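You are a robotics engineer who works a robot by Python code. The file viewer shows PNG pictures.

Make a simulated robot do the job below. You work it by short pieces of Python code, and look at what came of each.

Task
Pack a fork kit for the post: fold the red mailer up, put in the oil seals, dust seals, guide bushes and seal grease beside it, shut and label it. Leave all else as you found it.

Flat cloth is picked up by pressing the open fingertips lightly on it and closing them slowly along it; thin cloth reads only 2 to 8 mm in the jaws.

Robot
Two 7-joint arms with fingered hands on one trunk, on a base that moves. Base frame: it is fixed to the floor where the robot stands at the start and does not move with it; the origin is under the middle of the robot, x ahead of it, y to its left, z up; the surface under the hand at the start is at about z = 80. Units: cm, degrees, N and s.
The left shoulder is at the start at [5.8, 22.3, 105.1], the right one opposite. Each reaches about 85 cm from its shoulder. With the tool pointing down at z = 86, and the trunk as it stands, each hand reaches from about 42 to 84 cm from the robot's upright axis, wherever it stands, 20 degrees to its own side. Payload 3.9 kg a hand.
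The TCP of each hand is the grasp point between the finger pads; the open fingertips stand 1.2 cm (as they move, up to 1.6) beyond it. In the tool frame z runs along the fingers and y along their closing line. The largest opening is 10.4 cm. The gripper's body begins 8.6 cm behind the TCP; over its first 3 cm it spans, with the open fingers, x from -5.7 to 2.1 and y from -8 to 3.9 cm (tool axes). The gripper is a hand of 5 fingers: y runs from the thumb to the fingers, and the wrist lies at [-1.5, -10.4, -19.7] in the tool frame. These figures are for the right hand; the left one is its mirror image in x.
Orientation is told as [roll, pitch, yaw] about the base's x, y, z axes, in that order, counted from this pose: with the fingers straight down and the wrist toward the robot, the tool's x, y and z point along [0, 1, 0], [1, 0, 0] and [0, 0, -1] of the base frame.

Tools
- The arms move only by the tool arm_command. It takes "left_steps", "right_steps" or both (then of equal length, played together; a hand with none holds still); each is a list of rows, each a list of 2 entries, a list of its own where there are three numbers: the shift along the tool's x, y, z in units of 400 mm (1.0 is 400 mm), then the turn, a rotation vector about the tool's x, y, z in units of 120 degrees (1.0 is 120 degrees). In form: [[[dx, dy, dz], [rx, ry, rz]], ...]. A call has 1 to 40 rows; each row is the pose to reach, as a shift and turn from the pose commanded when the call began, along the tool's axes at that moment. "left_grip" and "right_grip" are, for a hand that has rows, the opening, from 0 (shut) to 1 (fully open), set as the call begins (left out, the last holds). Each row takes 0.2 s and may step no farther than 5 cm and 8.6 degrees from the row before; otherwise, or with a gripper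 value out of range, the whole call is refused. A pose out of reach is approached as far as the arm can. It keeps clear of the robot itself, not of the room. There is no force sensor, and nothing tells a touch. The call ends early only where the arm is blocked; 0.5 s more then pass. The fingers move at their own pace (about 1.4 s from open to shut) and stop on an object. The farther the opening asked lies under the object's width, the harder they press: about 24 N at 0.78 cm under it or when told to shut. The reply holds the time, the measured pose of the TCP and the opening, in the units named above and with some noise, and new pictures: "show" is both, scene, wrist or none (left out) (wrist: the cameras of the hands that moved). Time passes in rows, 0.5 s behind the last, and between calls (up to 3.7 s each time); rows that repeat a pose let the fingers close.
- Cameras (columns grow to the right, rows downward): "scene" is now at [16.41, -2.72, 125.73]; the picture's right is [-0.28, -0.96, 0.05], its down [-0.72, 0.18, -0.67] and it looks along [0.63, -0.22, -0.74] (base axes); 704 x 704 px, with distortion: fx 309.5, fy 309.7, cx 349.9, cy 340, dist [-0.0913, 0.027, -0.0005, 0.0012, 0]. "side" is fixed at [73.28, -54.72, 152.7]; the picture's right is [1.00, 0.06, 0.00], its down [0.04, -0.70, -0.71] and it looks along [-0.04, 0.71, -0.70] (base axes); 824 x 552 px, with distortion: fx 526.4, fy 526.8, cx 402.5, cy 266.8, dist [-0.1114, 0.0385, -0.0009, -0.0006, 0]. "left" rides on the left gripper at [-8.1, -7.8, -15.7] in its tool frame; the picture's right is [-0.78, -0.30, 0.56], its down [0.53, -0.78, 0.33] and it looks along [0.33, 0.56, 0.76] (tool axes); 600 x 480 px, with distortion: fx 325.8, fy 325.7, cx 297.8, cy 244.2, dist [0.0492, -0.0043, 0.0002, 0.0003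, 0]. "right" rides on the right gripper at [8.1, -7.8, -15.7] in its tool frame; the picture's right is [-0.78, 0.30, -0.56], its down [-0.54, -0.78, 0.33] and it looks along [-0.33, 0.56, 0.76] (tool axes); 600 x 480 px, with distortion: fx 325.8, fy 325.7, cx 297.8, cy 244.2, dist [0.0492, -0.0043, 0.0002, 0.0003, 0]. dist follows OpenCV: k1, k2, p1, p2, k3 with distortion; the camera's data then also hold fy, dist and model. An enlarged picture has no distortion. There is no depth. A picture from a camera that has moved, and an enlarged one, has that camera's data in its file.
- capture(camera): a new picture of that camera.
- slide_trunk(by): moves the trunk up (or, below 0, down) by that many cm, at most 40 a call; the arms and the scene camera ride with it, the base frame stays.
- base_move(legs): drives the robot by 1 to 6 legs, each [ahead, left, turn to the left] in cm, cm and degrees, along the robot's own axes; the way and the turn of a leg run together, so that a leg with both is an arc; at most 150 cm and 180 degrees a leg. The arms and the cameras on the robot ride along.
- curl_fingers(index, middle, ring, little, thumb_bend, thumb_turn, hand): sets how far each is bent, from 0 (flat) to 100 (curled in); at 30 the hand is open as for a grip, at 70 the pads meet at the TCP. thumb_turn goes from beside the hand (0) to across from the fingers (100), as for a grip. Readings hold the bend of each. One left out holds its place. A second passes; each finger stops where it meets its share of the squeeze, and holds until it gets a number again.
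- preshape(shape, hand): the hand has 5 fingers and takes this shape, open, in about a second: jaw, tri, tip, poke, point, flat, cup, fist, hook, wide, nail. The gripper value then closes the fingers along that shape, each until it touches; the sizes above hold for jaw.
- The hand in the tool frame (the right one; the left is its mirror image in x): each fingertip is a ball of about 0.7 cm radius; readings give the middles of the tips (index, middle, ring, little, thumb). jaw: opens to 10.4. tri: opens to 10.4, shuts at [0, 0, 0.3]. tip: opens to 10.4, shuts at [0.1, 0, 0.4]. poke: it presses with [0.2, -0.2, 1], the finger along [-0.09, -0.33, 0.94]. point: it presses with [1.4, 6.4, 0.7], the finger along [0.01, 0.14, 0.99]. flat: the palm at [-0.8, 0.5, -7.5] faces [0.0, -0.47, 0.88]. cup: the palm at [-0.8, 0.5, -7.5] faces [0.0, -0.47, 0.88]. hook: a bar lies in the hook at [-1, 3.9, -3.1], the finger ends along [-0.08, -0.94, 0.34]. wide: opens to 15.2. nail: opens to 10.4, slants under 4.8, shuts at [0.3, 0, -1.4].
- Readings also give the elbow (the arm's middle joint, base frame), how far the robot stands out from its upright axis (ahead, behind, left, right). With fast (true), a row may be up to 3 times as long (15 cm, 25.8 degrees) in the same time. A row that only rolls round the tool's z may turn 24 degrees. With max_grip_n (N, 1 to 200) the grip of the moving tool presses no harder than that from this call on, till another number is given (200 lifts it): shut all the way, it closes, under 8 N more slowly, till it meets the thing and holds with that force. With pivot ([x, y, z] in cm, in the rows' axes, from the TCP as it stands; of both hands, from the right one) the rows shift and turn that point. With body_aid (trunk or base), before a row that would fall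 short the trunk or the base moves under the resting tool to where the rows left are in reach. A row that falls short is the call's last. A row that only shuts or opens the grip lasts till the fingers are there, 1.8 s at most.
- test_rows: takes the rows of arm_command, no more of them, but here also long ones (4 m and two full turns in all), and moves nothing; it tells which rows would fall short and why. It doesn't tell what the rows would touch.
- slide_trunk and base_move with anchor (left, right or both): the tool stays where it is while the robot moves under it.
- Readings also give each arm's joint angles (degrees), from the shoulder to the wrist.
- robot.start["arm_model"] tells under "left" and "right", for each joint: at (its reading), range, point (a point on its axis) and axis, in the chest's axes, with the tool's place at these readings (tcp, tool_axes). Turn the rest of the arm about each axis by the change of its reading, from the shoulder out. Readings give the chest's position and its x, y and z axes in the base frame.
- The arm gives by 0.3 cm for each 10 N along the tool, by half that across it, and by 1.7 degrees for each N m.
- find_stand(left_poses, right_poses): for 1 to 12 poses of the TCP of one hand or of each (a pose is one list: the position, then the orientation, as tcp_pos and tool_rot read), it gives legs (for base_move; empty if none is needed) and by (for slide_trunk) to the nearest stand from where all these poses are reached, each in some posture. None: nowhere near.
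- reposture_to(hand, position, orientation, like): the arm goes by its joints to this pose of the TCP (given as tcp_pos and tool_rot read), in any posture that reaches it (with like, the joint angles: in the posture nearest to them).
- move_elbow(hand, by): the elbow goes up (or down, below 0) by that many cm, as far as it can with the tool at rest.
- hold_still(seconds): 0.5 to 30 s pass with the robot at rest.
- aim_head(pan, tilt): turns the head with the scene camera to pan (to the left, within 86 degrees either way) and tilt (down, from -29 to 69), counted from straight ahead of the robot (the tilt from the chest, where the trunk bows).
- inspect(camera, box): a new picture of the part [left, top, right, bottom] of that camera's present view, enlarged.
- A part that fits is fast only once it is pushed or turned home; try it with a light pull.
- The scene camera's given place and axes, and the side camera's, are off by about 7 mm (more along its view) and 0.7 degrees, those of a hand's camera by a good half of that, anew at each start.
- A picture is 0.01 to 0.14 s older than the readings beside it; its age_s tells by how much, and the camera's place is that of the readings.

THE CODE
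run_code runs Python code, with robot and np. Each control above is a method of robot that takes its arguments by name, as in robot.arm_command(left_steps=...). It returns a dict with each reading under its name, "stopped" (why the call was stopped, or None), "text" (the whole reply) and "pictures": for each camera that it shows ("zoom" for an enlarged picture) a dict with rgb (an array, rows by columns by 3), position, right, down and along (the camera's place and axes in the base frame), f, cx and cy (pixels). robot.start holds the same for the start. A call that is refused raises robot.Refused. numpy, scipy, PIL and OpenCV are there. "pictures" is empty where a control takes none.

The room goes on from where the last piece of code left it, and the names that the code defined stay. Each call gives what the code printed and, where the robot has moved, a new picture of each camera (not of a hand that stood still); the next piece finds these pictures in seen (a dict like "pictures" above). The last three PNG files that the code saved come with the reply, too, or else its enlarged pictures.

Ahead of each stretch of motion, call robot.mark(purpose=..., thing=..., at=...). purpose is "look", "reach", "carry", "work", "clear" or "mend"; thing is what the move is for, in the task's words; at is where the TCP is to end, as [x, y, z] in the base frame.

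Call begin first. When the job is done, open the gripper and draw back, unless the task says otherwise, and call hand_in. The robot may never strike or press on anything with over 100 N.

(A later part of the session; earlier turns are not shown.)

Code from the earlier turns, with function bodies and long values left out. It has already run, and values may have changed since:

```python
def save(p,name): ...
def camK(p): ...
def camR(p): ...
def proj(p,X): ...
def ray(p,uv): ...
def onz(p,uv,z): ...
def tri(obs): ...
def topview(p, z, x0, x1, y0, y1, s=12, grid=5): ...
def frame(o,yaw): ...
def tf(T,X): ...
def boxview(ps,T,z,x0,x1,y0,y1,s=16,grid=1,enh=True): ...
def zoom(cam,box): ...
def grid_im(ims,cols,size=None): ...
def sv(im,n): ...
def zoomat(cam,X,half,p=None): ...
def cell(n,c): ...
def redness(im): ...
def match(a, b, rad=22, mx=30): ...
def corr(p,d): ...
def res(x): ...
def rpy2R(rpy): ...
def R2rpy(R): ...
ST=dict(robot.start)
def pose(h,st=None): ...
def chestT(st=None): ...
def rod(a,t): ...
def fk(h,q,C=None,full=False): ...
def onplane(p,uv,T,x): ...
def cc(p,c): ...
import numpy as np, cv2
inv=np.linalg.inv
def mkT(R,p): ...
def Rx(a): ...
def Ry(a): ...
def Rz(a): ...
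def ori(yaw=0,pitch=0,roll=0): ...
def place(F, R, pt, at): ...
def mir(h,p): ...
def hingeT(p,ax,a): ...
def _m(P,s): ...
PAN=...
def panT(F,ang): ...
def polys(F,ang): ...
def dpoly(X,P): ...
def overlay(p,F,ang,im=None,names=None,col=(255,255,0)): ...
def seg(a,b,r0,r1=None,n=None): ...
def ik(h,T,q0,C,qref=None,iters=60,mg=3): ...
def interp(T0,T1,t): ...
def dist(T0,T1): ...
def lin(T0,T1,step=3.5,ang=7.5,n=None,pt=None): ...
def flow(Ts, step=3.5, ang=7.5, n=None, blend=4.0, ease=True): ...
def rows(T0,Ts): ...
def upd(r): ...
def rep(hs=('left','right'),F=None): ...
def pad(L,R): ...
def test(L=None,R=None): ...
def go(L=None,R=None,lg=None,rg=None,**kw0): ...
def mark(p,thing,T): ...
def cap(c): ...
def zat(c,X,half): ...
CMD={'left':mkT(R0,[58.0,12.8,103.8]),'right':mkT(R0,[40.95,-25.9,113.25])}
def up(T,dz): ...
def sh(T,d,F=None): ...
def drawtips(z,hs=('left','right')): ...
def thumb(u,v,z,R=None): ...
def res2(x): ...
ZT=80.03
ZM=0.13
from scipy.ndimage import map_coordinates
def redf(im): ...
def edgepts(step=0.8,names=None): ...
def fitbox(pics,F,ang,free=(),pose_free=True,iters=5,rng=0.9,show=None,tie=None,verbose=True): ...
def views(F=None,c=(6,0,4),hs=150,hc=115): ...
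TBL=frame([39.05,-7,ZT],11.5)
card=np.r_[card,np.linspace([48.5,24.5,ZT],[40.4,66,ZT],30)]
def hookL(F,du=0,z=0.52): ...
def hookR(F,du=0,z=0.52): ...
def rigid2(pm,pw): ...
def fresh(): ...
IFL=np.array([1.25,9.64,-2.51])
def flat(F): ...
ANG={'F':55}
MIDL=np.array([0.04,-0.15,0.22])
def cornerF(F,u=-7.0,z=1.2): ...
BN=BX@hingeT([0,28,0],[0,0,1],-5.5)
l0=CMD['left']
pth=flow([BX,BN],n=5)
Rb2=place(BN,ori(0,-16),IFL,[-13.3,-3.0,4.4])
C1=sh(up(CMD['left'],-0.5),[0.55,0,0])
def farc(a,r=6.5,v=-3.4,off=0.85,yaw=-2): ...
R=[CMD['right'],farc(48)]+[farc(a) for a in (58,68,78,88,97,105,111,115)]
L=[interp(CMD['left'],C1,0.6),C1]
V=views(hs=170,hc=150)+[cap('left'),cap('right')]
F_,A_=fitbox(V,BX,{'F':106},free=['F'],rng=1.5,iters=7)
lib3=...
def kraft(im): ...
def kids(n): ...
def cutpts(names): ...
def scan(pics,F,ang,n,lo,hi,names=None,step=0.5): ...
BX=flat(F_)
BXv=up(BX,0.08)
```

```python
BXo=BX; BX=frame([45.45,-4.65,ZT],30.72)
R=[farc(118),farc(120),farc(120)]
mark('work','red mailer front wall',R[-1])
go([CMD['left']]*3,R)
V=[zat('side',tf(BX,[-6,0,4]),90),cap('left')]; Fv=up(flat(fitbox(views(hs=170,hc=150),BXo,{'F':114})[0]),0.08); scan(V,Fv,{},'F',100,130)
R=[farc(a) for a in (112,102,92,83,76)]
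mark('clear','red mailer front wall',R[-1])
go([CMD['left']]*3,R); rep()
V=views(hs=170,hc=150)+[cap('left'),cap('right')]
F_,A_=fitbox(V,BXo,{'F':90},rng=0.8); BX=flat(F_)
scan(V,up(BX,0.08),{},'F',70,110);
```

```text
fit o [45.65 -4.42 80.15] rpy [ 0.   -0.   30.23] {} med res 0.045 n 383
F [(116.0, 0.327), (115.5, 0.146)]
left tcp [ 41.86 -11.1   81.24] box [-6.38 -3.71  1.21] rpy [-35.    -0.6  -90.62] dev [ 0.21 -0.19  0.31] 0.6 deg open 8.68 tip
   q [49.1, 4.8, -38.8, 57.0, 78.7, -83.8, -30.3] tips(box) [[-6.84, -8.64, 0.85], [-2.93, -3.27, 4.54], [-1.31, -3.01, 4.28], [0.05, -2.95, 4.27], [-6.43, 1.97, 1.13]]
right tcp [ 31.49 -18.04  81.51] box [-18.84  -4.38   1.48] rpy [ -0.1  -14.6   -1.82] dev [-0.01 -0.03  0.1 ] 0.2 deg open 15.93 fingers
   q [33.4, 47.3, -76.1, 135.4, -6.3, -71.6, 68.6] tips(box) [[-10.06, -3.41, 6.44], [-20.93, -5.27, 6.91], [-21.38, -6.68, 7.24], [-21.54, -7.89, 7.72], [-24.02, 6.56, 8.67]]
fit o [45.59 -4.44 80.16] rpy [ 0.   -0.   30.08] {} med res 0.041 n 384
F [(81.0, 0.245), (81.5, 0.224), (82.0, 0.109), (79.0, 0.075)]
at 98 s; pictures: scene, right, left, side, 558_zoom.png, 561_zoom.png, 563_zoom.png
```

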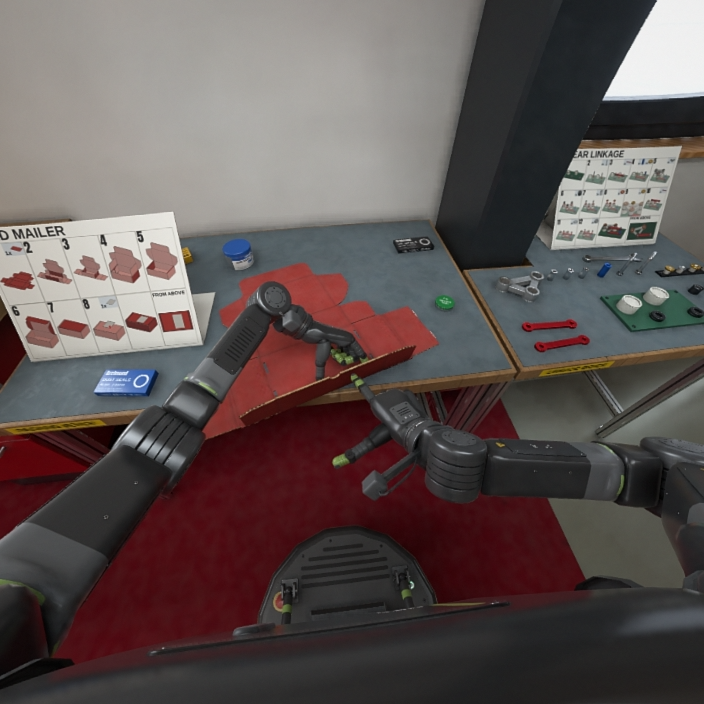

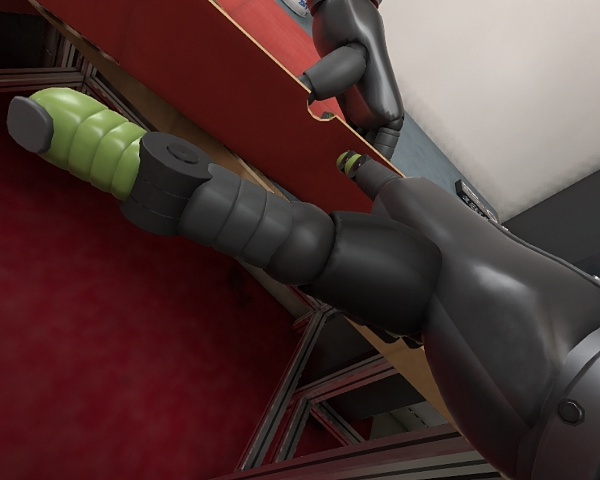

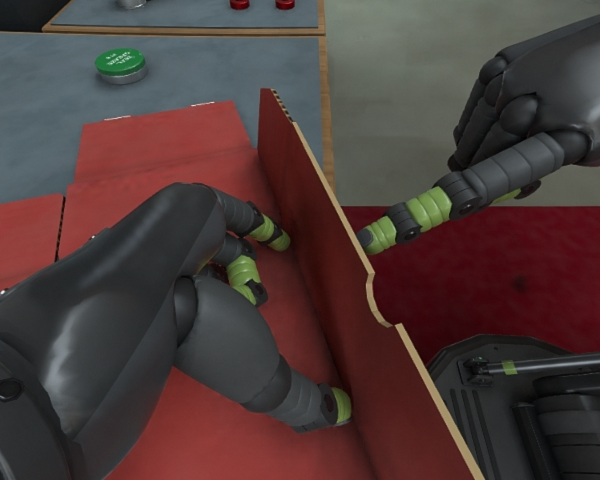

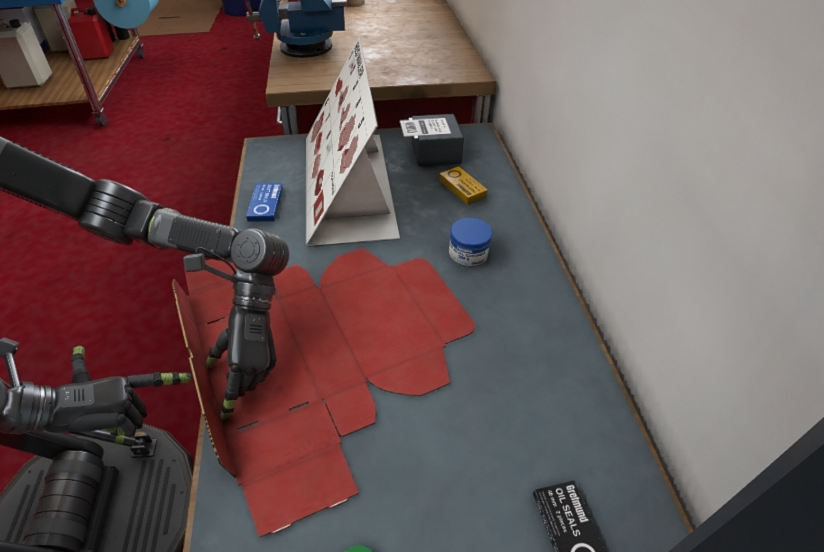

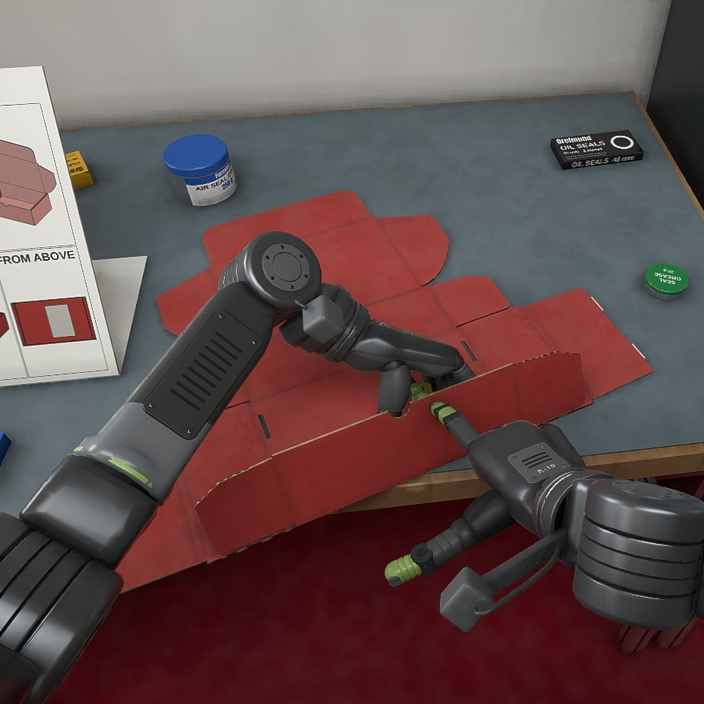

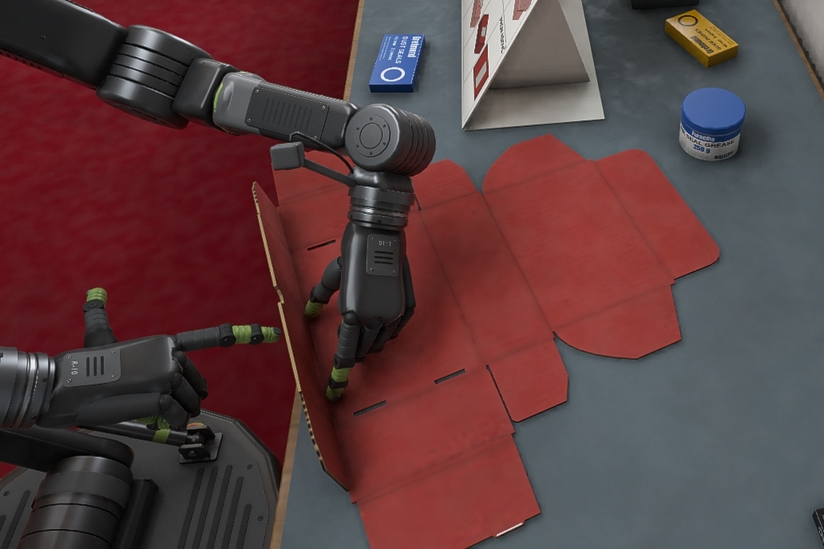

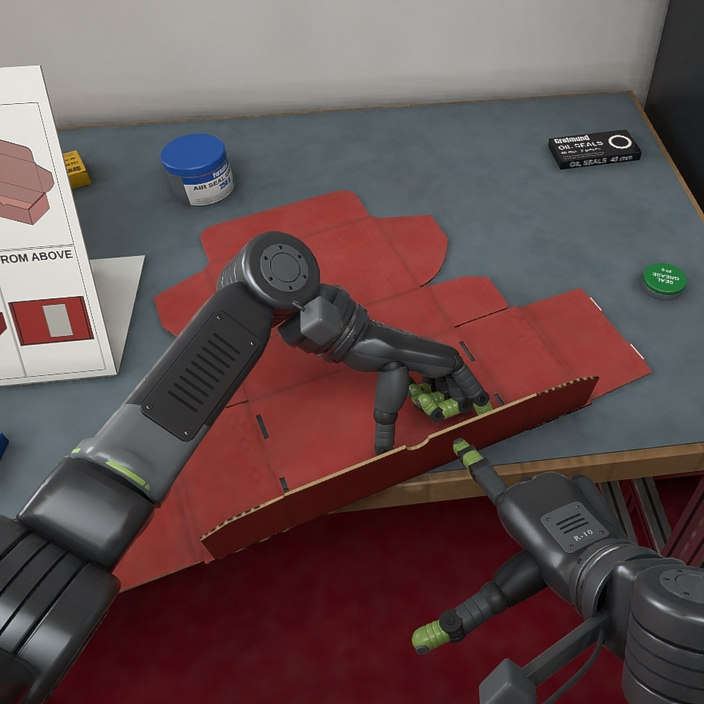

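```python
C2=place(BX,ori(-90,0,-47),MIDL,[-5.95,-3.0,1.05])
L=lin(CMD['left'],C2,n=4,pt=MIDL)
R=[CMD['right']]*2+[farc(a) for a in (84,95,106,115,122,127,130)]
mark('work','red mailer front wall',R[-1])
go(L,R); rep()
V=views(hs=170,hc=150)+[cap('left'),cap('right')]
F_,A_=fitbox(V[:2],BX,{'F':124},rng=1.0)
scan(V,up(flat(F_),0.08),{},'F',105,140);
sv(V[2]['rgb'],'a')
```

```text
left tcp [ 42.5  -10.06  81.41] box [-5.49 -3.32  1.38] rpy [-46.8    0.5  -89.88] dev [ 0.33 -0.17  0.15] 0.6 deg open 9.49 tip
   q [55.4, 0.2, -35.8, 36.2, 84.5, -90.1, -36.3] tips(box) [[-5.42, -9.33, 1.23], [-1.43, -2.89, 3.94], [0.09, -2.6, 3.36], [1.43, -2.52, 3.08], [-5.59, 2.09, 1.15]]
right tcp [ 36.11 -14.92  81.56] box [-13.45  -4.32   1.53] rpy [ -0.   -10.3   -1.98] dev [-0.19  0.02  0.02] 0.3 deg open 16.0 fingers
   q [41.5, 39.9, -73.7, 126.0, 6.7, -72.9, 64.2] tips(box) [[-4.26, -3.54, 5.82], [-15.13, -5.23, 7.1], [-15.56, -6.64, 7.45], [-15.69, -7.85, 7.94], [-18.05, 6.61, 9.13]]
fit o [46.13 -3.92 80.17] rpy [ 0.   -0.   31.15] {} med res 0.044 n 381
F [(122.5, 0.226), (125.5, 0.087), (121.5, 0.164), (133.5, 0.001)]
at 101 s; pictures: scene, right, left, side, a.png
```

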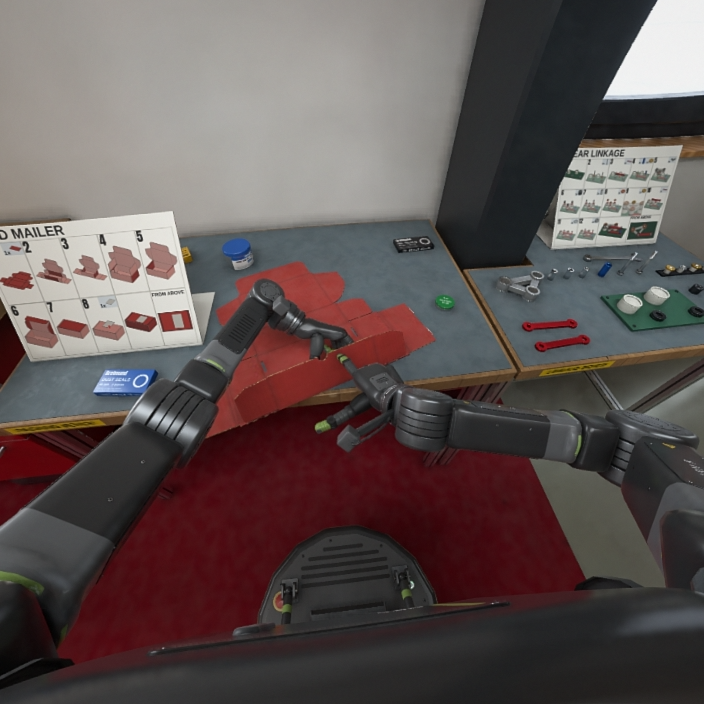

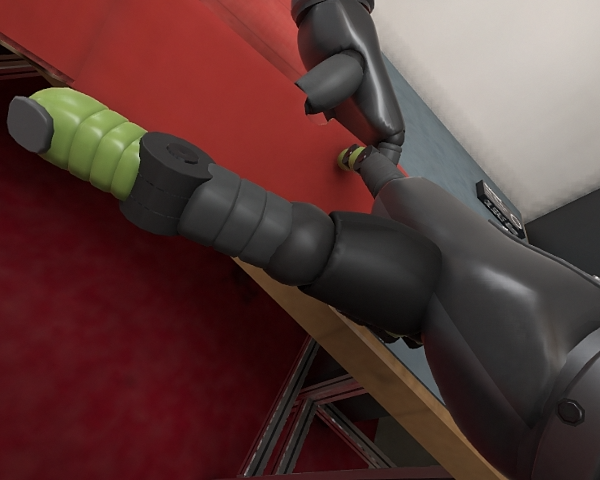

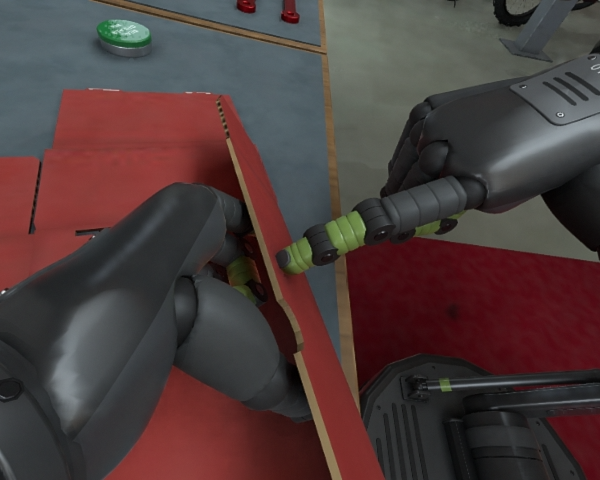

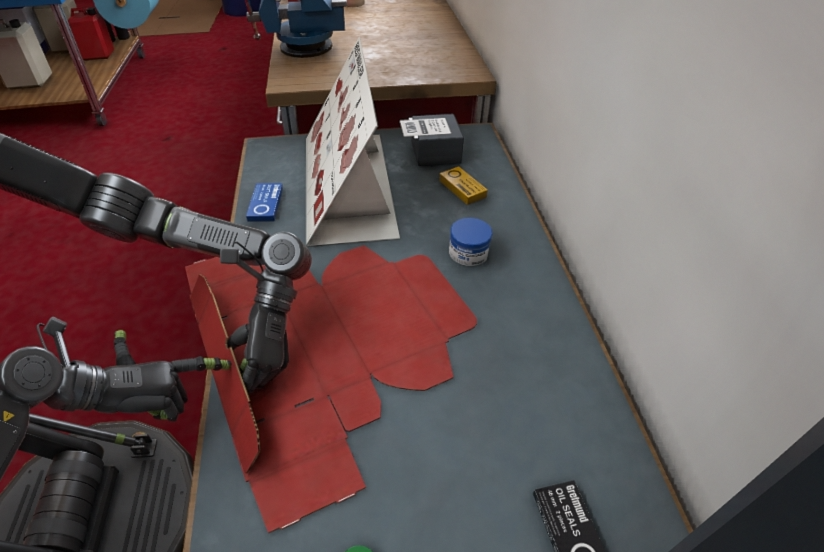

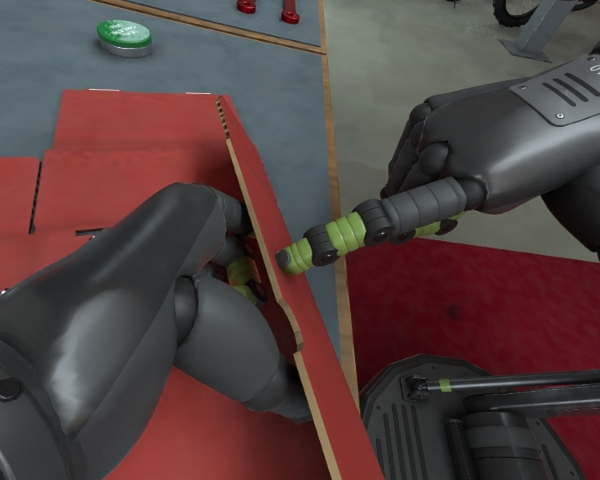

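```python
R=[farc(134,6.6),farc(138,6.7),farc(138,6.7)]
go([CMD['left']]*3,R); rep()
V=views(hs=170,hc=150)+[cap('left')]
F_,A_=fitbox(V[:2],flat(F_),{'F':127},rng=1.0); scan(V,up(flat(F_),0.08),{},'F',105,140)
R=[farc(a) for a in (130,120,109,98,90,85)]
mark('clear','red mailer front wall',R[-1])
go([CMD['left']]*3,R); rep()
V=views(hs=170,hc=150)+[cap('left'),cap('right')]
F_,A_=fitbox(V,flat(F_),{'F':90},rng=0.8); BX=flat(F_)
scan(V,up(BX,0.08),{},'F',70,110); sv(overlay(V[0],BX,{'F':90}),'a')
```

```text
left tcp [42.69 -9.83 81.24] box [-5.21 -3.21  1.21] rpy [-46.9    0.3  -89.48] dev [ 0.61 -0.06 -0.02] 0.6 deg open 8.7 tip
   q [55.6, 0.3, -35.5, 35.5, 84.6, -89.9, -36.7] tips(box) [[-5.43, -8.28, 0.96], [-1.15, -2.75, 3.77], [0.37, -2.45, 3.18], [1.69, -2.26, 2.75], [-5.31, 2.53, 1.09]]
right tcp [ 36.7  -14.41  81.19] box [-12.69  -4.17   1.16] rpy [  0.1  -11.1   -1.38] dev [-0.31  0.16  0.06] 1.3 deg open 15.88 fingers
   q [41.5, 39.3, -73.7, 124.5, 6.0, -71.3, 63.9] tips(box) [[-3.62, -3.19, 5.37], [-14.43, -5.11, 6.7], [-14.85, -6.52, 7.05], [-14.97, -7.74, 7.53], [-17.51, 6.69, 8.71]]
fit o [46.11 -3.52 80.16] rpy [ 0.   -0.   30.08] {} med res 0.046 n 384
F [(128.0, 0.203), (131.5, 0.045), (127.0, 0.159)]
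left tcp [ 42.3  -10.02  81.34] box [-5.64 -3.18  1.31] rpy [-46.9   -0.3  -89.88] dev [ 0.18 -0.03  0.08] 0.3 deg open 9.18 tip
   q [54.7, 0.5, -35.5, 37.2, 84.8, -89.9, -36.6] tips(box) [[-5.97, -7.87, 1.03], [-1.58, -2.72, 3.86], [-0.06, -2.44, 3.27], [1.32, -2.39, 2.9], [-5.84, 2.7, 1.13]]
right tcp [ 32.31 -17.39  81.78] box [-17.98  -4.55   1.75] rpy [  0.2  -13.2   -2.08] dev [-0.04 -0.21 -0.12] 0.2 deg open 16.01 fingers
   q [35.0, 45.1, -74.7, 134.5, -2.5, -73.9, 67.4] tips(box) [[-9.03, -3.65, 6.53], [-19.93, -5.47, 7.22], [-20.38, -6.88, 7.56], [-20.54, -8.09, 8.03], [-22.94, 6.37, 9.13]]
fit o [45.83 -3.75 80.15] rpy [ 0.   -0.   30.22] {} med res 0.043 n 376
F [(95.5, 0.268), (96.5, 0.198), (96.5, 0.104), (97.5, 0.032)]
at 107 s; pictures: scene, right, left, side, a.png
```

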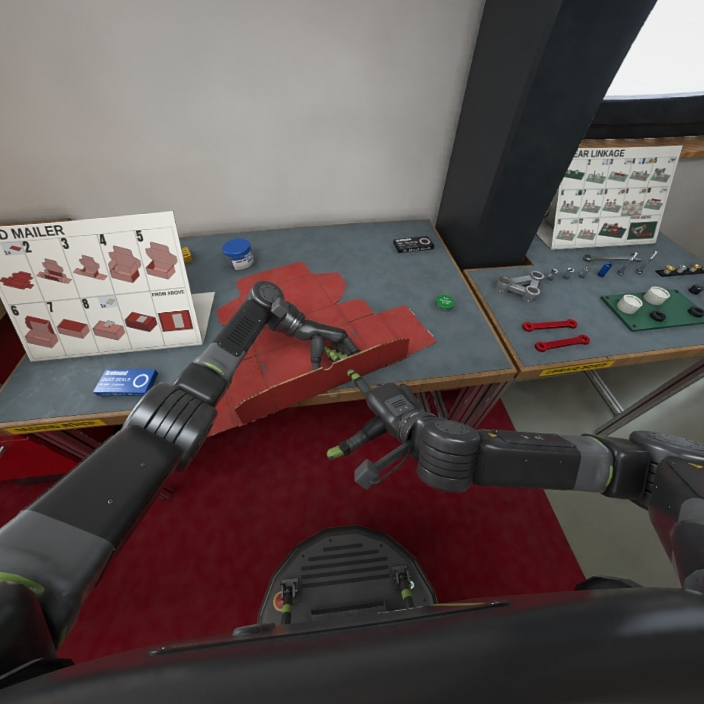

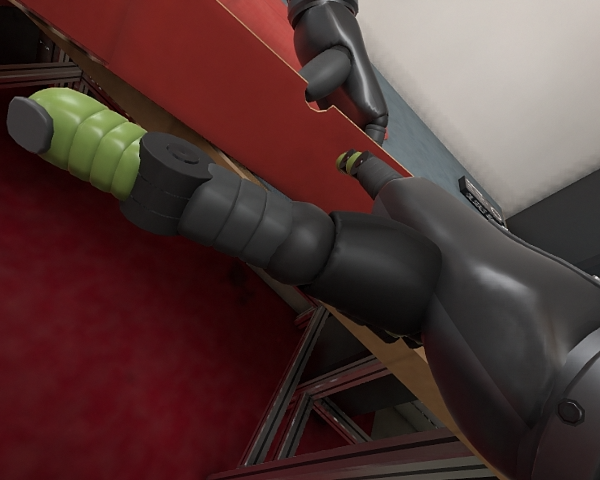

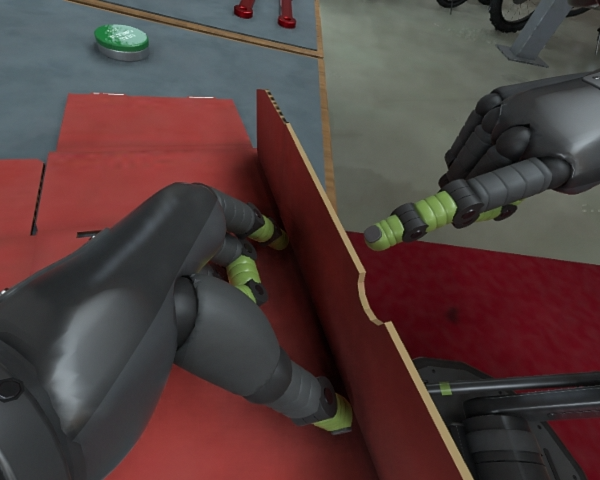

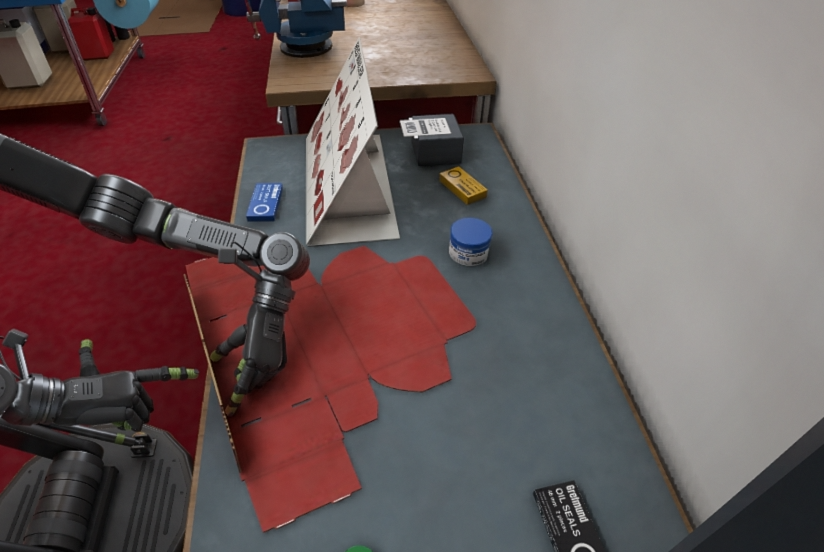

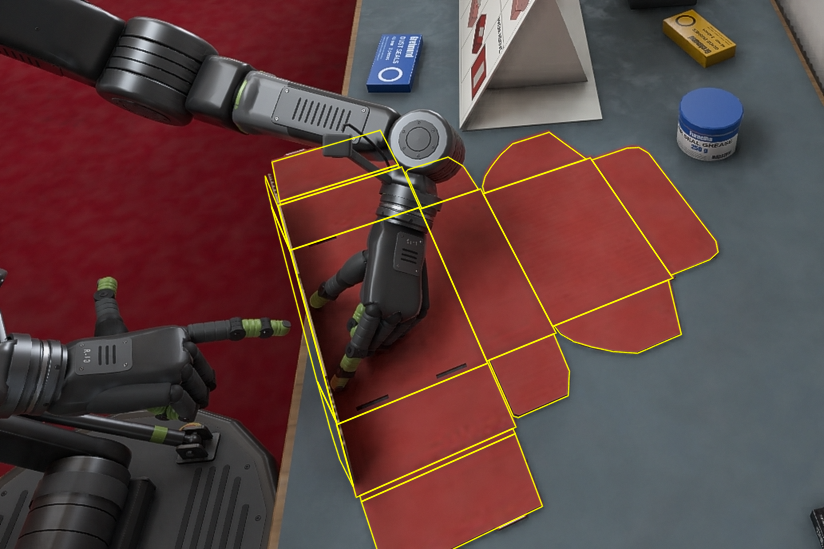

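```python
ANG={'F':96}
BT=TBL@frame([3.0,2.0,0],0); print(BT[:3,3])
def chain(P,R): return np.concatenate([seg(P[i],P[i+1],R[i],R[i+1]) for i in range(len(P)-1)])
def handS(h,tips=None,flatidx=False):
    t=mir(h,ST[h+'_fingertips'] if tips is None else tips); S={}
    M=np.array([(1.3,3.3,-8.0),(-1,3.5,-7.9),(-3,2.8,-7.7),(-4.8,1.9,-7.9)]); Ln=[(4.4,2.3,1.8),(5.0,2.7,1.8),(4.5,2.6,1.8),(3.7,2.1,1.8)]
    for i in range(4):
        d=t[i]-M[i]; D=np.hypot(d[1],d[2]); l=np.array(Ln[i]); best=None
        for b in np.radians(np.arange(0,111,2.)):
            a=np.array([0,b,1.75*b]); P=np.cumsum(l[:,None]*np.c_[np.cos(a),np.sin(a)],0); e=abs(np.hypot(*P[-1])-D)
            if best is None or e<best[0]: best=(e,P)
        P=best[1]; ro=np.arctan2(d[2],d[1])-np.arctan2(P[-1,1],P[-1,0]); P=P@np.array([[np.cos(ro),np.sin(ro)],[-np.sin(ro),np.cos(ro)]])*D/np.hypot(*P[-1])
        J=[M[i]]+[M[i]+[d[0]*f,p[0],p[1]] for f,p in zip((0.5,0.8,1),P)]
        S['f%d'%i]=chain(J,[1.1,0.98,0.88,0.72])
    tb=np.array([0.3,-3,-9.3]); S['thumb']=chain([tb,tb+0.45*(t[4]-tb),t[4]],[1.5,1.25,0.87])
    S['palm']=np.concatenate([seg((x,2.2,-8.8),(x*0.7-0.45,-3.5,-12.3),1.7,2.0) for x in (0.6,-1.8,-4.1)]+[seg((-1.5,-4.5,-12.5),(-1.5,-8.5,-17.2),2.9,3.3)])
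    S['wrist']=np.array([[-1.5,-10.4,-19.7,5.0]]); S['cam']=np.array([[8.4,-8.4,-16.5,2.8]])
    for k in S: S[k]=S[k].copy(); S[k][:,:3]=mir(h,S[k][:,:3])
    return S
def clear(S,T,F,ang,thr=1.0,table=True,skip=()):
    PL=polys(F,ang); o={}
    for k,s in S.items():
        X=tf(T,s[:,:3])
        for n,P in PL.items():
            if n in skip: continue
            d=(dpoly(X,P)-s[:,3]-0.11).min()
            if d<thr: o[k+':'+n]=round(float(d),1)
        if table:
            Y=tf(inv(TBL),X); m=Y[:,0]>-0.9-s[:,3]
            if m.any():
                d=(Y[m,2]-s[m,3]).min()
                if d<thr: o[k+':table']=round(float(d),1)
    return o
def hh(SL,TL,SR,TR):
    a=np.concatenate(list(SL.values()));b=np.concatenate(list(SR.values()))
    return round(float((np.linalg.norm(tf(TL,a[:,:3])[:,None]-tf(TR,b[:,:3])[None],axis=2)-a[:,3][:,None]-b[:,3][None]).min()),1)
SR=handS('right'); SL=handS('left')
def seesaw(F,z=0.97): return place(F,ori(-15,0,0),[0,0,0.35],[-1.8,-7.3,z])
l0=CMD['left']; r0=CMD['right']
Rw=mkT(np.eye(3),[-7.9,-1.4,0])@place(BT,ori(72,-3),IFL,[17,-19,9])
R=flow([r0,place(BX,ori(5,-10),IFL,[-12,-14,12.5]),place(BX,ori(30,-5),IFL,[-8,-26,12.5]),Rw],n=17)
L=[l0]*2+flow([l0,place(BX,ori(-70,0,-25),MIDL,[-1.5,-4,5.5]),seesaw(BX,3.2)],n=15)
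for i in range(0,17,2): print(i,clear(SL,L[i],BX,ANG,0.6,False),clear(SR,R[i],BX,ANG,1.5),hh(SL,L[i],SR,R[i]))
test(L,R);
```

```text
[41.59 -4.44 80.03]
0 {'f0:base': -0.0, 'f0:F': 0.0, 'f2:base': 0.2, 'f3:base': -0.2, 'thumb:base': -0.0, 'thumb:F': 0.1} {} 5.3
2 {'f0:base': 0.5, 'thumb:base': 0.6, 'thumb:F': 0.4} {} 7.0
4 {} {} 10.5
6 {} {} 13.2
8 {} {} 14.9
10 {'thumb:F': 0.5} {} 16.8
12 {'thumb:F': -0.2} {} 15.8
14 {'thumb:F': -0.8} {} 11.4
16 {'thumb:F': -1.0} {} 8.4
every row is in reach
left fingertips at the last pose, as now bent (base frame): [[52.8, -9.8, 83.1], [47.4, -10.2, 88.2], [46.7, -8.8, 89.0], [46.2, -7.7, 89.7], [42.3, -12.5, 83.3]]
right fingertips at the last pose, as now bent (base frame): [[54.1, -21.2, 89.0], [55.1, -31.8, 91.8], [56.5, -32.2, 92.3], [57.7, -32.3, 92.7], [43.1, -33.5, 94.2]]
at 109 s; pictures: scene, side
```

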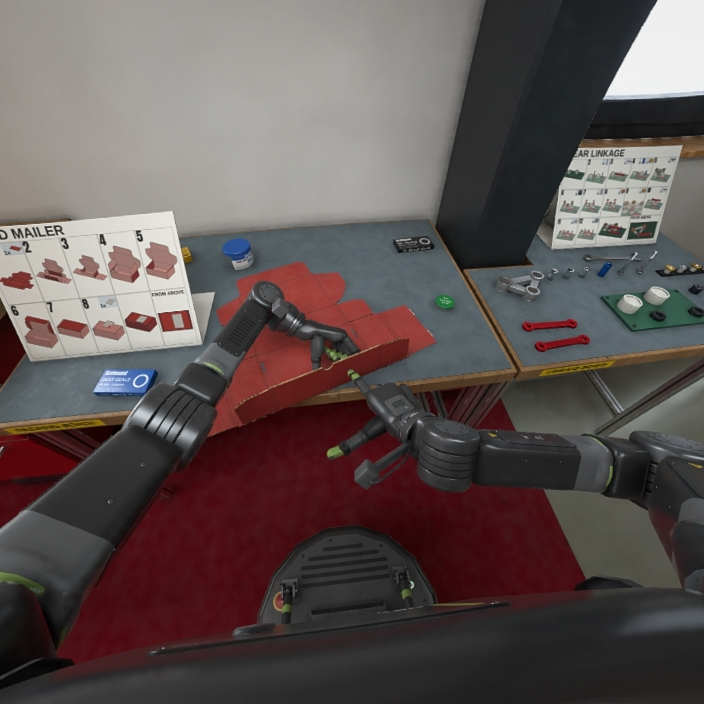

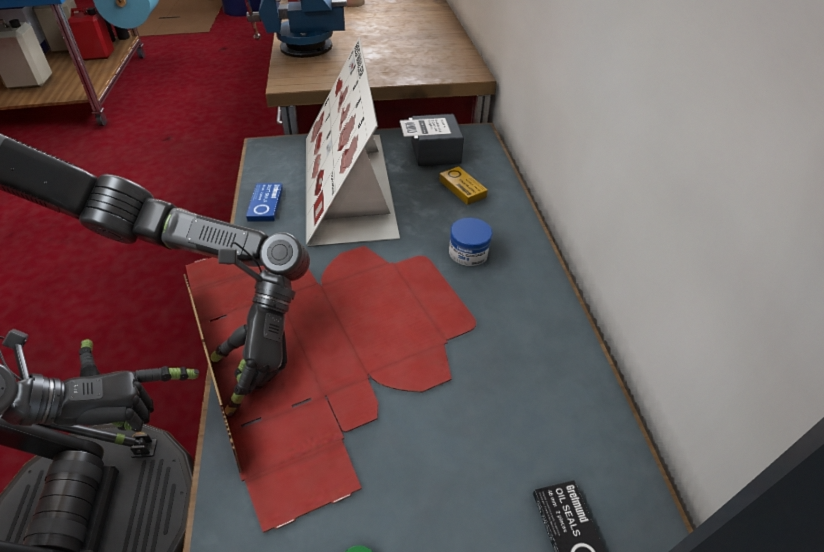

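```python
L=[l0]*2+flow([l0,place(BX,ori(-70,0,-25),MIDL,[-1.0,-4,5.5]),sh(seesaw(BX,3.2),[0.8,0,0])],n=15)
mark('reach','red mailer back wall',L[-1])
go(L,R,lg=0.72); rep()
r=upd(robot.base_move(legs=[[8,0,0]],anchor='left')); print(r['stopped'],ST['robot x, y, heading'])
rep()
for h in CMD: CMD[h]=pose(h)
print(ST['left_fingertips'])
V=views(hs=170,hc=170)+[cap('left'),cap('right')]
F_,A_=fitbox(V,BX,{'F':94},rng=0.8); BX=flat(F_)
scan(V,up(BX,0.08),{},'F',70,110);
sv(grid_im([V[2]['rgb'],zat('side',pose('left')[:3,3]+[0,0,3],40)['rgb']],2),'a')
```

```text
left tcp [ 48.8  -10.59  83.32] box [-0.87 -7.4   3.29] rpy [  0.     0.   -14.82] dev [ 0.13 -0.1  -0.26] 0.2 deg open 7.58 tip
   q [47.1, -1.1, -54.4, 82.4, 3.8, -90.3, 58.3] tips(box) [[3.34, -8.56, 2.82], [-1.06, -6.41, 8.0], [-0.92, -4.81, 8.87], [-0.6, -3.53, 9.48], [-5.23, -6.23, 3.0]]
right tcp [ 54.31 -30.69  85.86] box [ -6.23 -27.55   5.83] rpy [ 0.2  -2.9  52.98] dev [-0.02 -0.04 -0.16] 0.4 deg open 15.95 fingers
   q [66.5, 46.9, -68.0, 69.0, 107.8, -64.7, -63.1] tips(box) [[-1.44, -19.17, 8.71], [-5.99, -28.87, 11.56], [-5.05, -29.99, 11.96], [-4.09, -30.74, 12.44], [-17.17, -24.24, 14.05]]
None [3.82, -13.57, 10.1]
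left tcp [ 48.97 -10.62  83.46] box [-0.74 -7.52  3.43] rpy [  0.     0.   -14.82] dev [ 0.26 -0.22 -0.12] 0.2 deg open 7.58 tip
   q [40.2, 1.9, -58.8, 99.4, 0.1, -100.8, 63.0] tips(box) [[3.47, -8.67, 2.96], [-0.93, -6.52, 8.14], [-0.79, -4.92, 9.01], [-0.47, -3.65, 9.62], [-5.09, -6.34, 3.14]]
right tcp [ 62.29 -29.41  85.64] box [  1.31 -30.46   5.61] rpy [ 0.2  -2.9  52.98] dev [ 7.52 -2.95 -0.38] 0.4 deg open 15.91 fingers
   q [66.5, 47.2, -67.9, 69.4, 107.8, -64.7, -62.9] tips(box) [[6.1, -22.08, 8.49], [1.55, -31.78, 11.34], [2.49, -32.9, 11.74], [3.45, -33.65, 12.22], [-9.64, -27.15, 13.83]]
[[-0.04, 4.37, 0.47], [0.91, -0.44, -4.71], [2.5, -0.71, -5.58], [3.81, -0.73, -6.19], [0.02, -4.51, 0.29]]
fit o [45.84 -3.77 80.08] rpy [ 0.    0.   30.18] {} med res 0.055 n 583
F [(95.5, 0.164), (96.5, 0.049), (96.0, 0.132), (93.0, 0.052)]
at 115 s; pictures: scene, right, left, side, a.png
```

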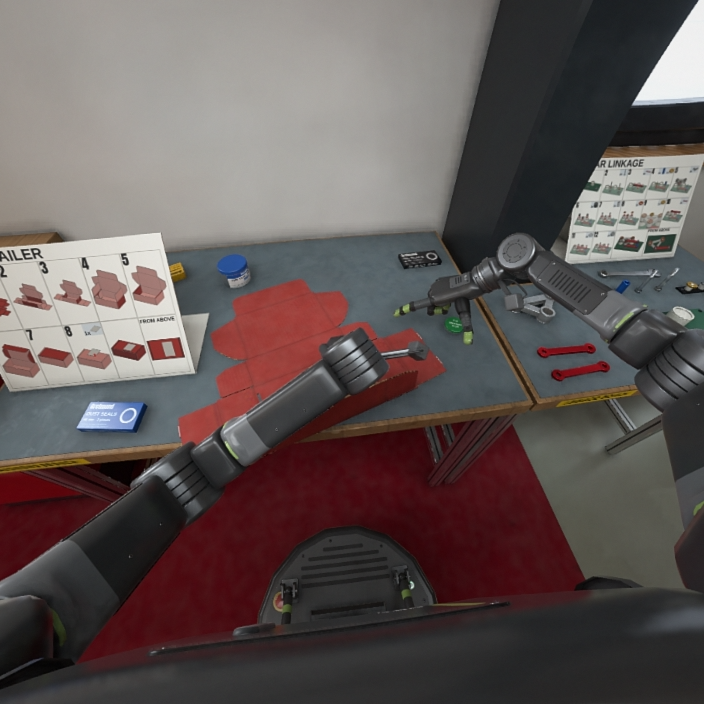

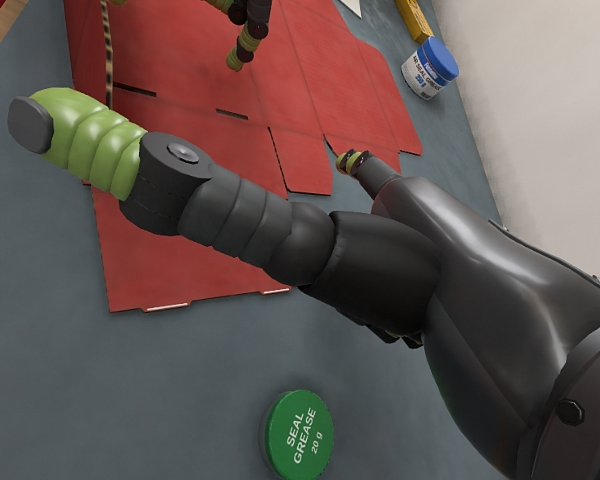

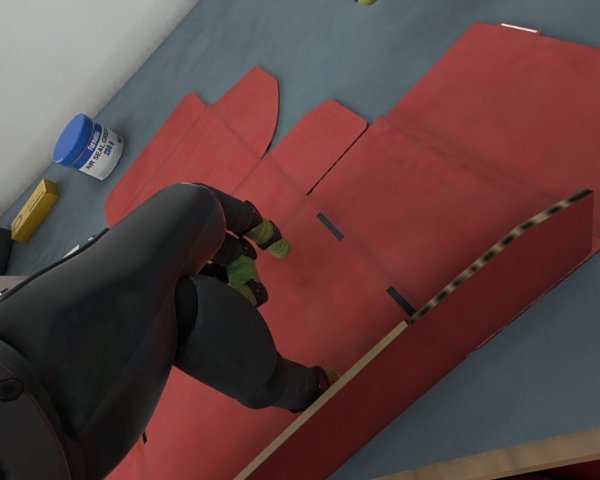

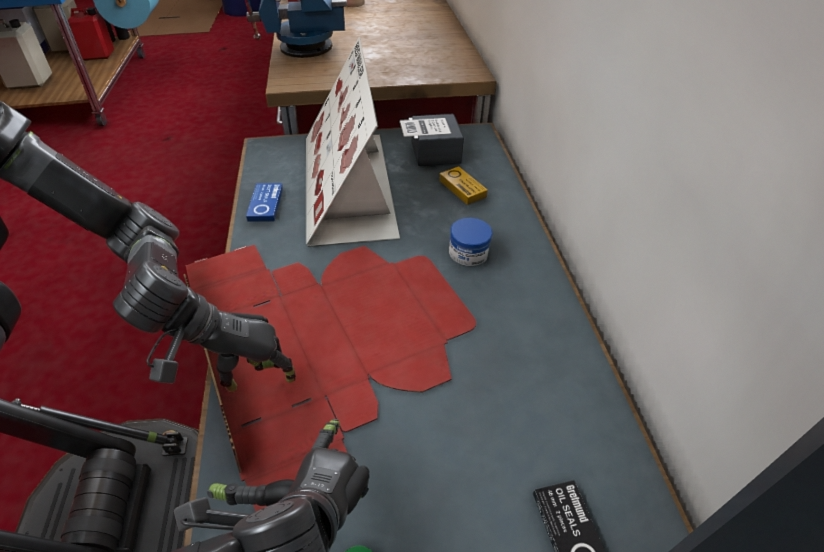

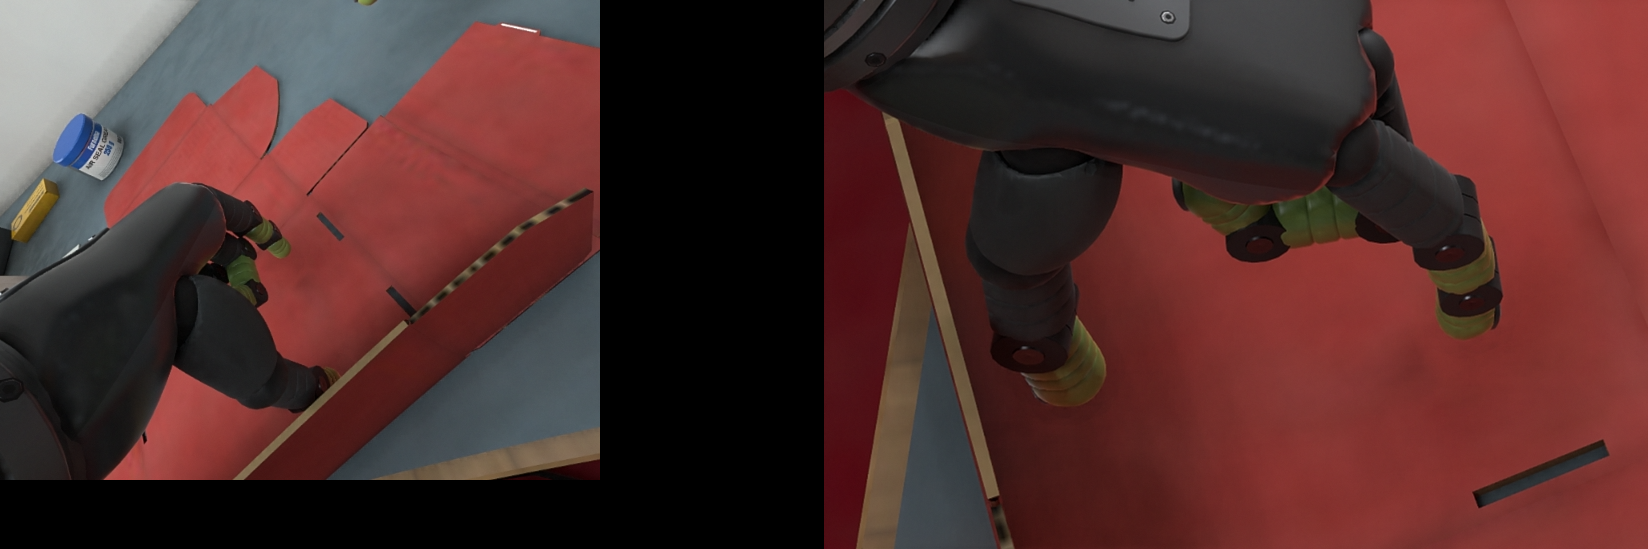

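```python
BT=TBL@frame([2.3,2.0,0],0)
def seesaw(F,z=1.44): return place(F,ori(-15,0,0),[0,0,0],[-1.1,-7.3,z])
L=flow([CMD['left'],seesaw(BX,2.0),seesaw(BX,0.94)],n=4,blend=0.5)
pth=flow([BX,BT],n=9)
L+=[seesaw(F,0.94) for F in pth]
mark('carry','red mailer',L[-1])
go(L,[CMD['right']]); BXo=BX; BX=BT; rep(); print(ST['left_fingertips'])
V=views(hs=170,hc=170)+[cap('left'),cap('right')]
F_,A_=fitbox(V,BX,{'F':96},rng=2.0,iters=7); sv(overlay(V[0],F_,{'F':96}),'a'); print((inv(TBL)@F_)[:3,3])
```

```text
left tcp [ 41.45 -11.96  81.31] box [-0.94 -7.34  1.28] rpy [  0.   -0.3 -14.8] dev [ 0.16 -0.04  0.34] 0.4 deg open 7.1 tip
   q [34.4, 10.3, -65.4, 113.7, 3.4, -94.9, 55.7] tips(box) [[3.32, -8.44, 1.01], [-1.15, -6.34, 5.99], [-1.01, -4.73, 6.86], [-0.7, -3.46, 7.47], [-5.41, -6.16, 1.01]]
right tcp [ 62.34 -29.3   85.98] box [ 16.08 -28.5    5.95] rpy [ 0.2 -2.9 71.7] dev [0.07 0.1  0.34] 0.0 deg open 15.93 fingers
   q [66.8, 47.1, -67.8, 69.3, 107.8, -65.0, -62.7] tips(box) [[17.92, -19.03, 8.83], [16.73, -29.67, 11.68], [17.98, -30.43, 12.08], [19.13, -30.84, 12.56], [4.65, -28.88, 14.17]]
[[0.02, 4.4, 0.29], [0.91, -0.44, -4.71], [2.5, -0.71, -5.58], [3.81, -0.73, -6.19], [0.0, -4.63, 0.25]]
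fit o [41.63 -4.86 80.23] rpy [ 0.   -0.   18.96] {} med res 0.045 n 475
[2.96 1.58 0.2 ]
at 119 s; pictures: scene, right, left, side, a.png
```

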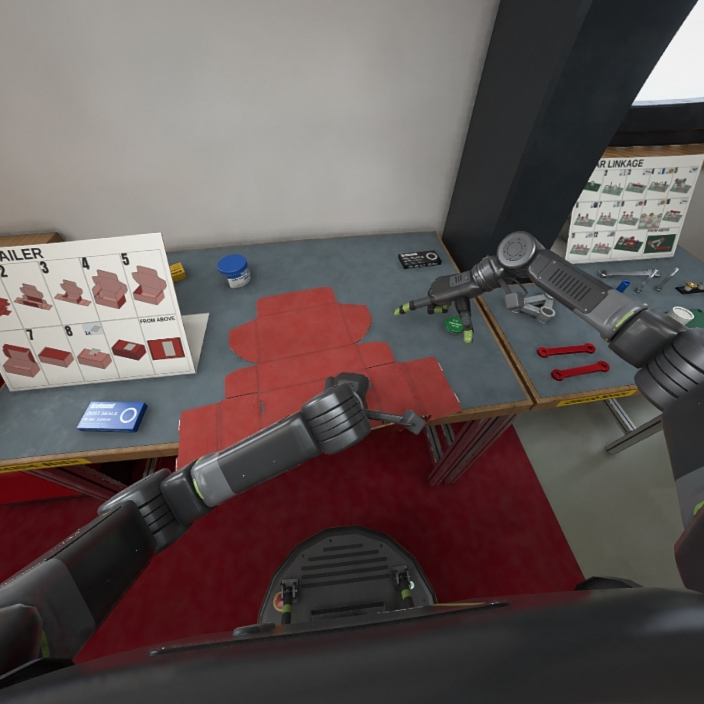

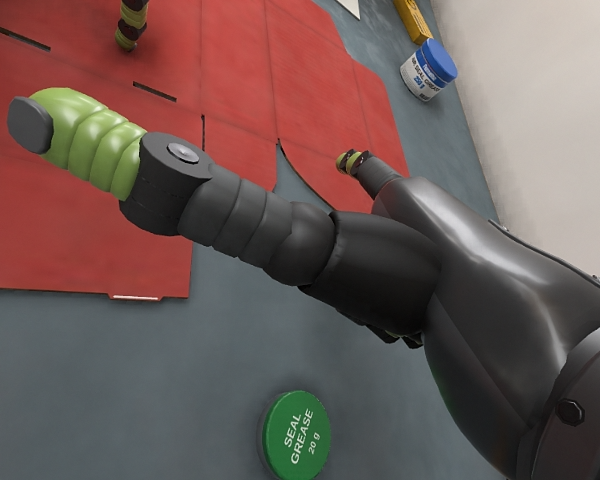

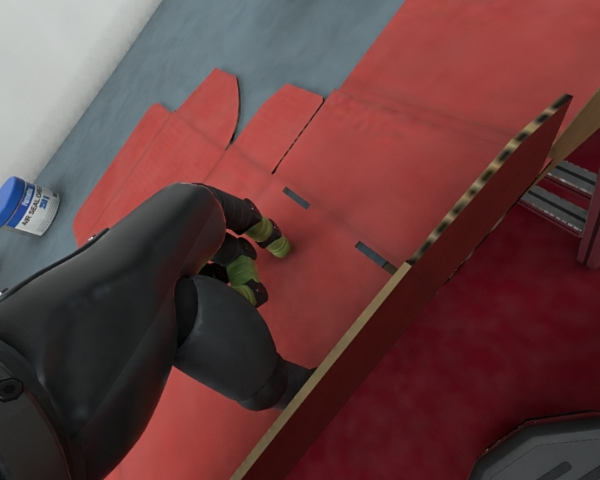

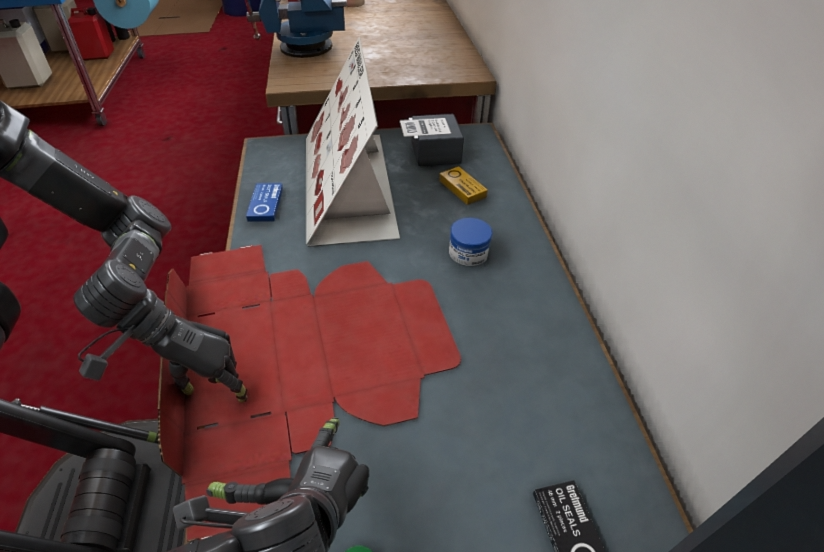

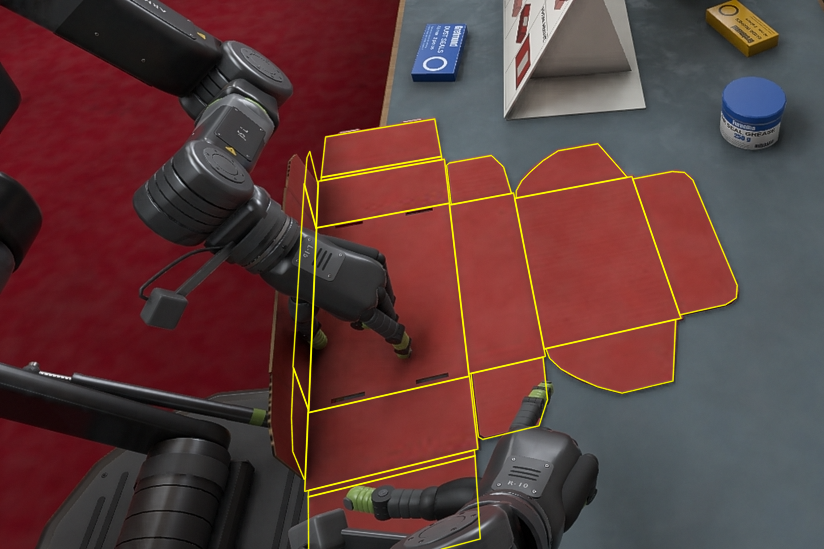

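```python
BX=flat(F_); rep(['left']); scan(V,up(BX,0.08),{},'F',60,110)
l0=CMD['left']
T1=up(l0,0.72); T2=sh(T1,[-1.0,0,0]); T3=sh(T1,[-0.2,0,0]); 
L=[T1,interp(T1,T2,0.5),T2,T2,T3,up(T3,-0.4),up(T3,-0.72)]
mark('mend','red mailer',L[-1])
go(L,[CMD['right']])
V=views(hs=170,hc=170)+[cap('left'),cap('right')]
F_,A_=fitbox(V,BX,{'F':96},rng=2.0,iters=7); BX=flat(F_); rep(); print(ST['left_fingertips']); scan(V,up(BX,0.08),{},'F',60,110)
print('edge',tf(inv(BX)@TBL,[[0,-22,0],[0,-4,0],[0,26,0]]))
sv(overlay(V[0],F_,{'F':96}),'a')
```

```text
left tcp [ 41.45 -11.96  81.31] box [-2.48 -6.65  1.28] rpy [  0.    -0.3  -22.26] dev [ 0.16 -0.06  0.34] 0.4 deg open 7.1 tip
   q [34.4, 10.3, -65.4, 113.7, 3.4, -94.9, 55.7] tips(box) [[1.6, -8.3, 1.01], [-2.56, -5.63, 5.99], [-2.21, -4.06, 6.86], [-1.74, -2.84, 7.47], [-6.76, -4.9, 1.01]]
F [(81.0, 0.146), (81.5, 0.04), (81.5, 0.122), (60.0, 0.0)]
fit o [40.4  -5.12 80.07] rpy [ 0.    0.   17.82] {} med res 0.062 n 496
left tcp [ 41.03 -11.98  81.43] box [-1.5  -6.73  1.4 ] rpy [  0.    -0.5  -21.22] dev [-0.05  0.06  0.46] 0.5 deg open 7.55 tip
   q [33.9, 10.3, -65.4, 114.2, 2.9, -95.2, 55.5] tips(box) [[2.63, -8.31, 0.98], [-1.62, -5.7, 6.11], [-1.3, -4.12, 6.97], [-0.85, -2.89, 7.58], [-5.81, -5.05, 1.11]]
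right tcp [ 62.3  -29.33  85.99] box [ 13.44 -29.75   5.96] rpy [ 0.1  -2.9  65.38] dev [0.03 0.07 0.35] 0.1 deg open 15.91 fingers
   q [66.8, 47.1, -67.8, 69.2, 107.8, -65.0, -62.8] tips(box) [[16.31, -20.55, 8.84], [13.95, -30.99, 11.69], [15.11, -31.88, 12.09], [16.21, -32.41, 12.58], [2.03, -28.87, 14.16]]
[[0.02, 4.42, 0.46], [0.91, -0.44, -4.71], [2.5, -0.71, -5.58], [3.81, -0.73, -6.19], [0.0, -4.63, 0.25]]
F [(85.0, 0.15), (85.5, 0.046), (85.0, 0.125), (60.0, 0.0)]
edge [[ -4.28 -23.25   0.  ]
 [ -2.3   -5.36   0.  ]
 [  1.    24.46   0.  ]]
at 121 s; pictures: scene, left, side, a.png
```

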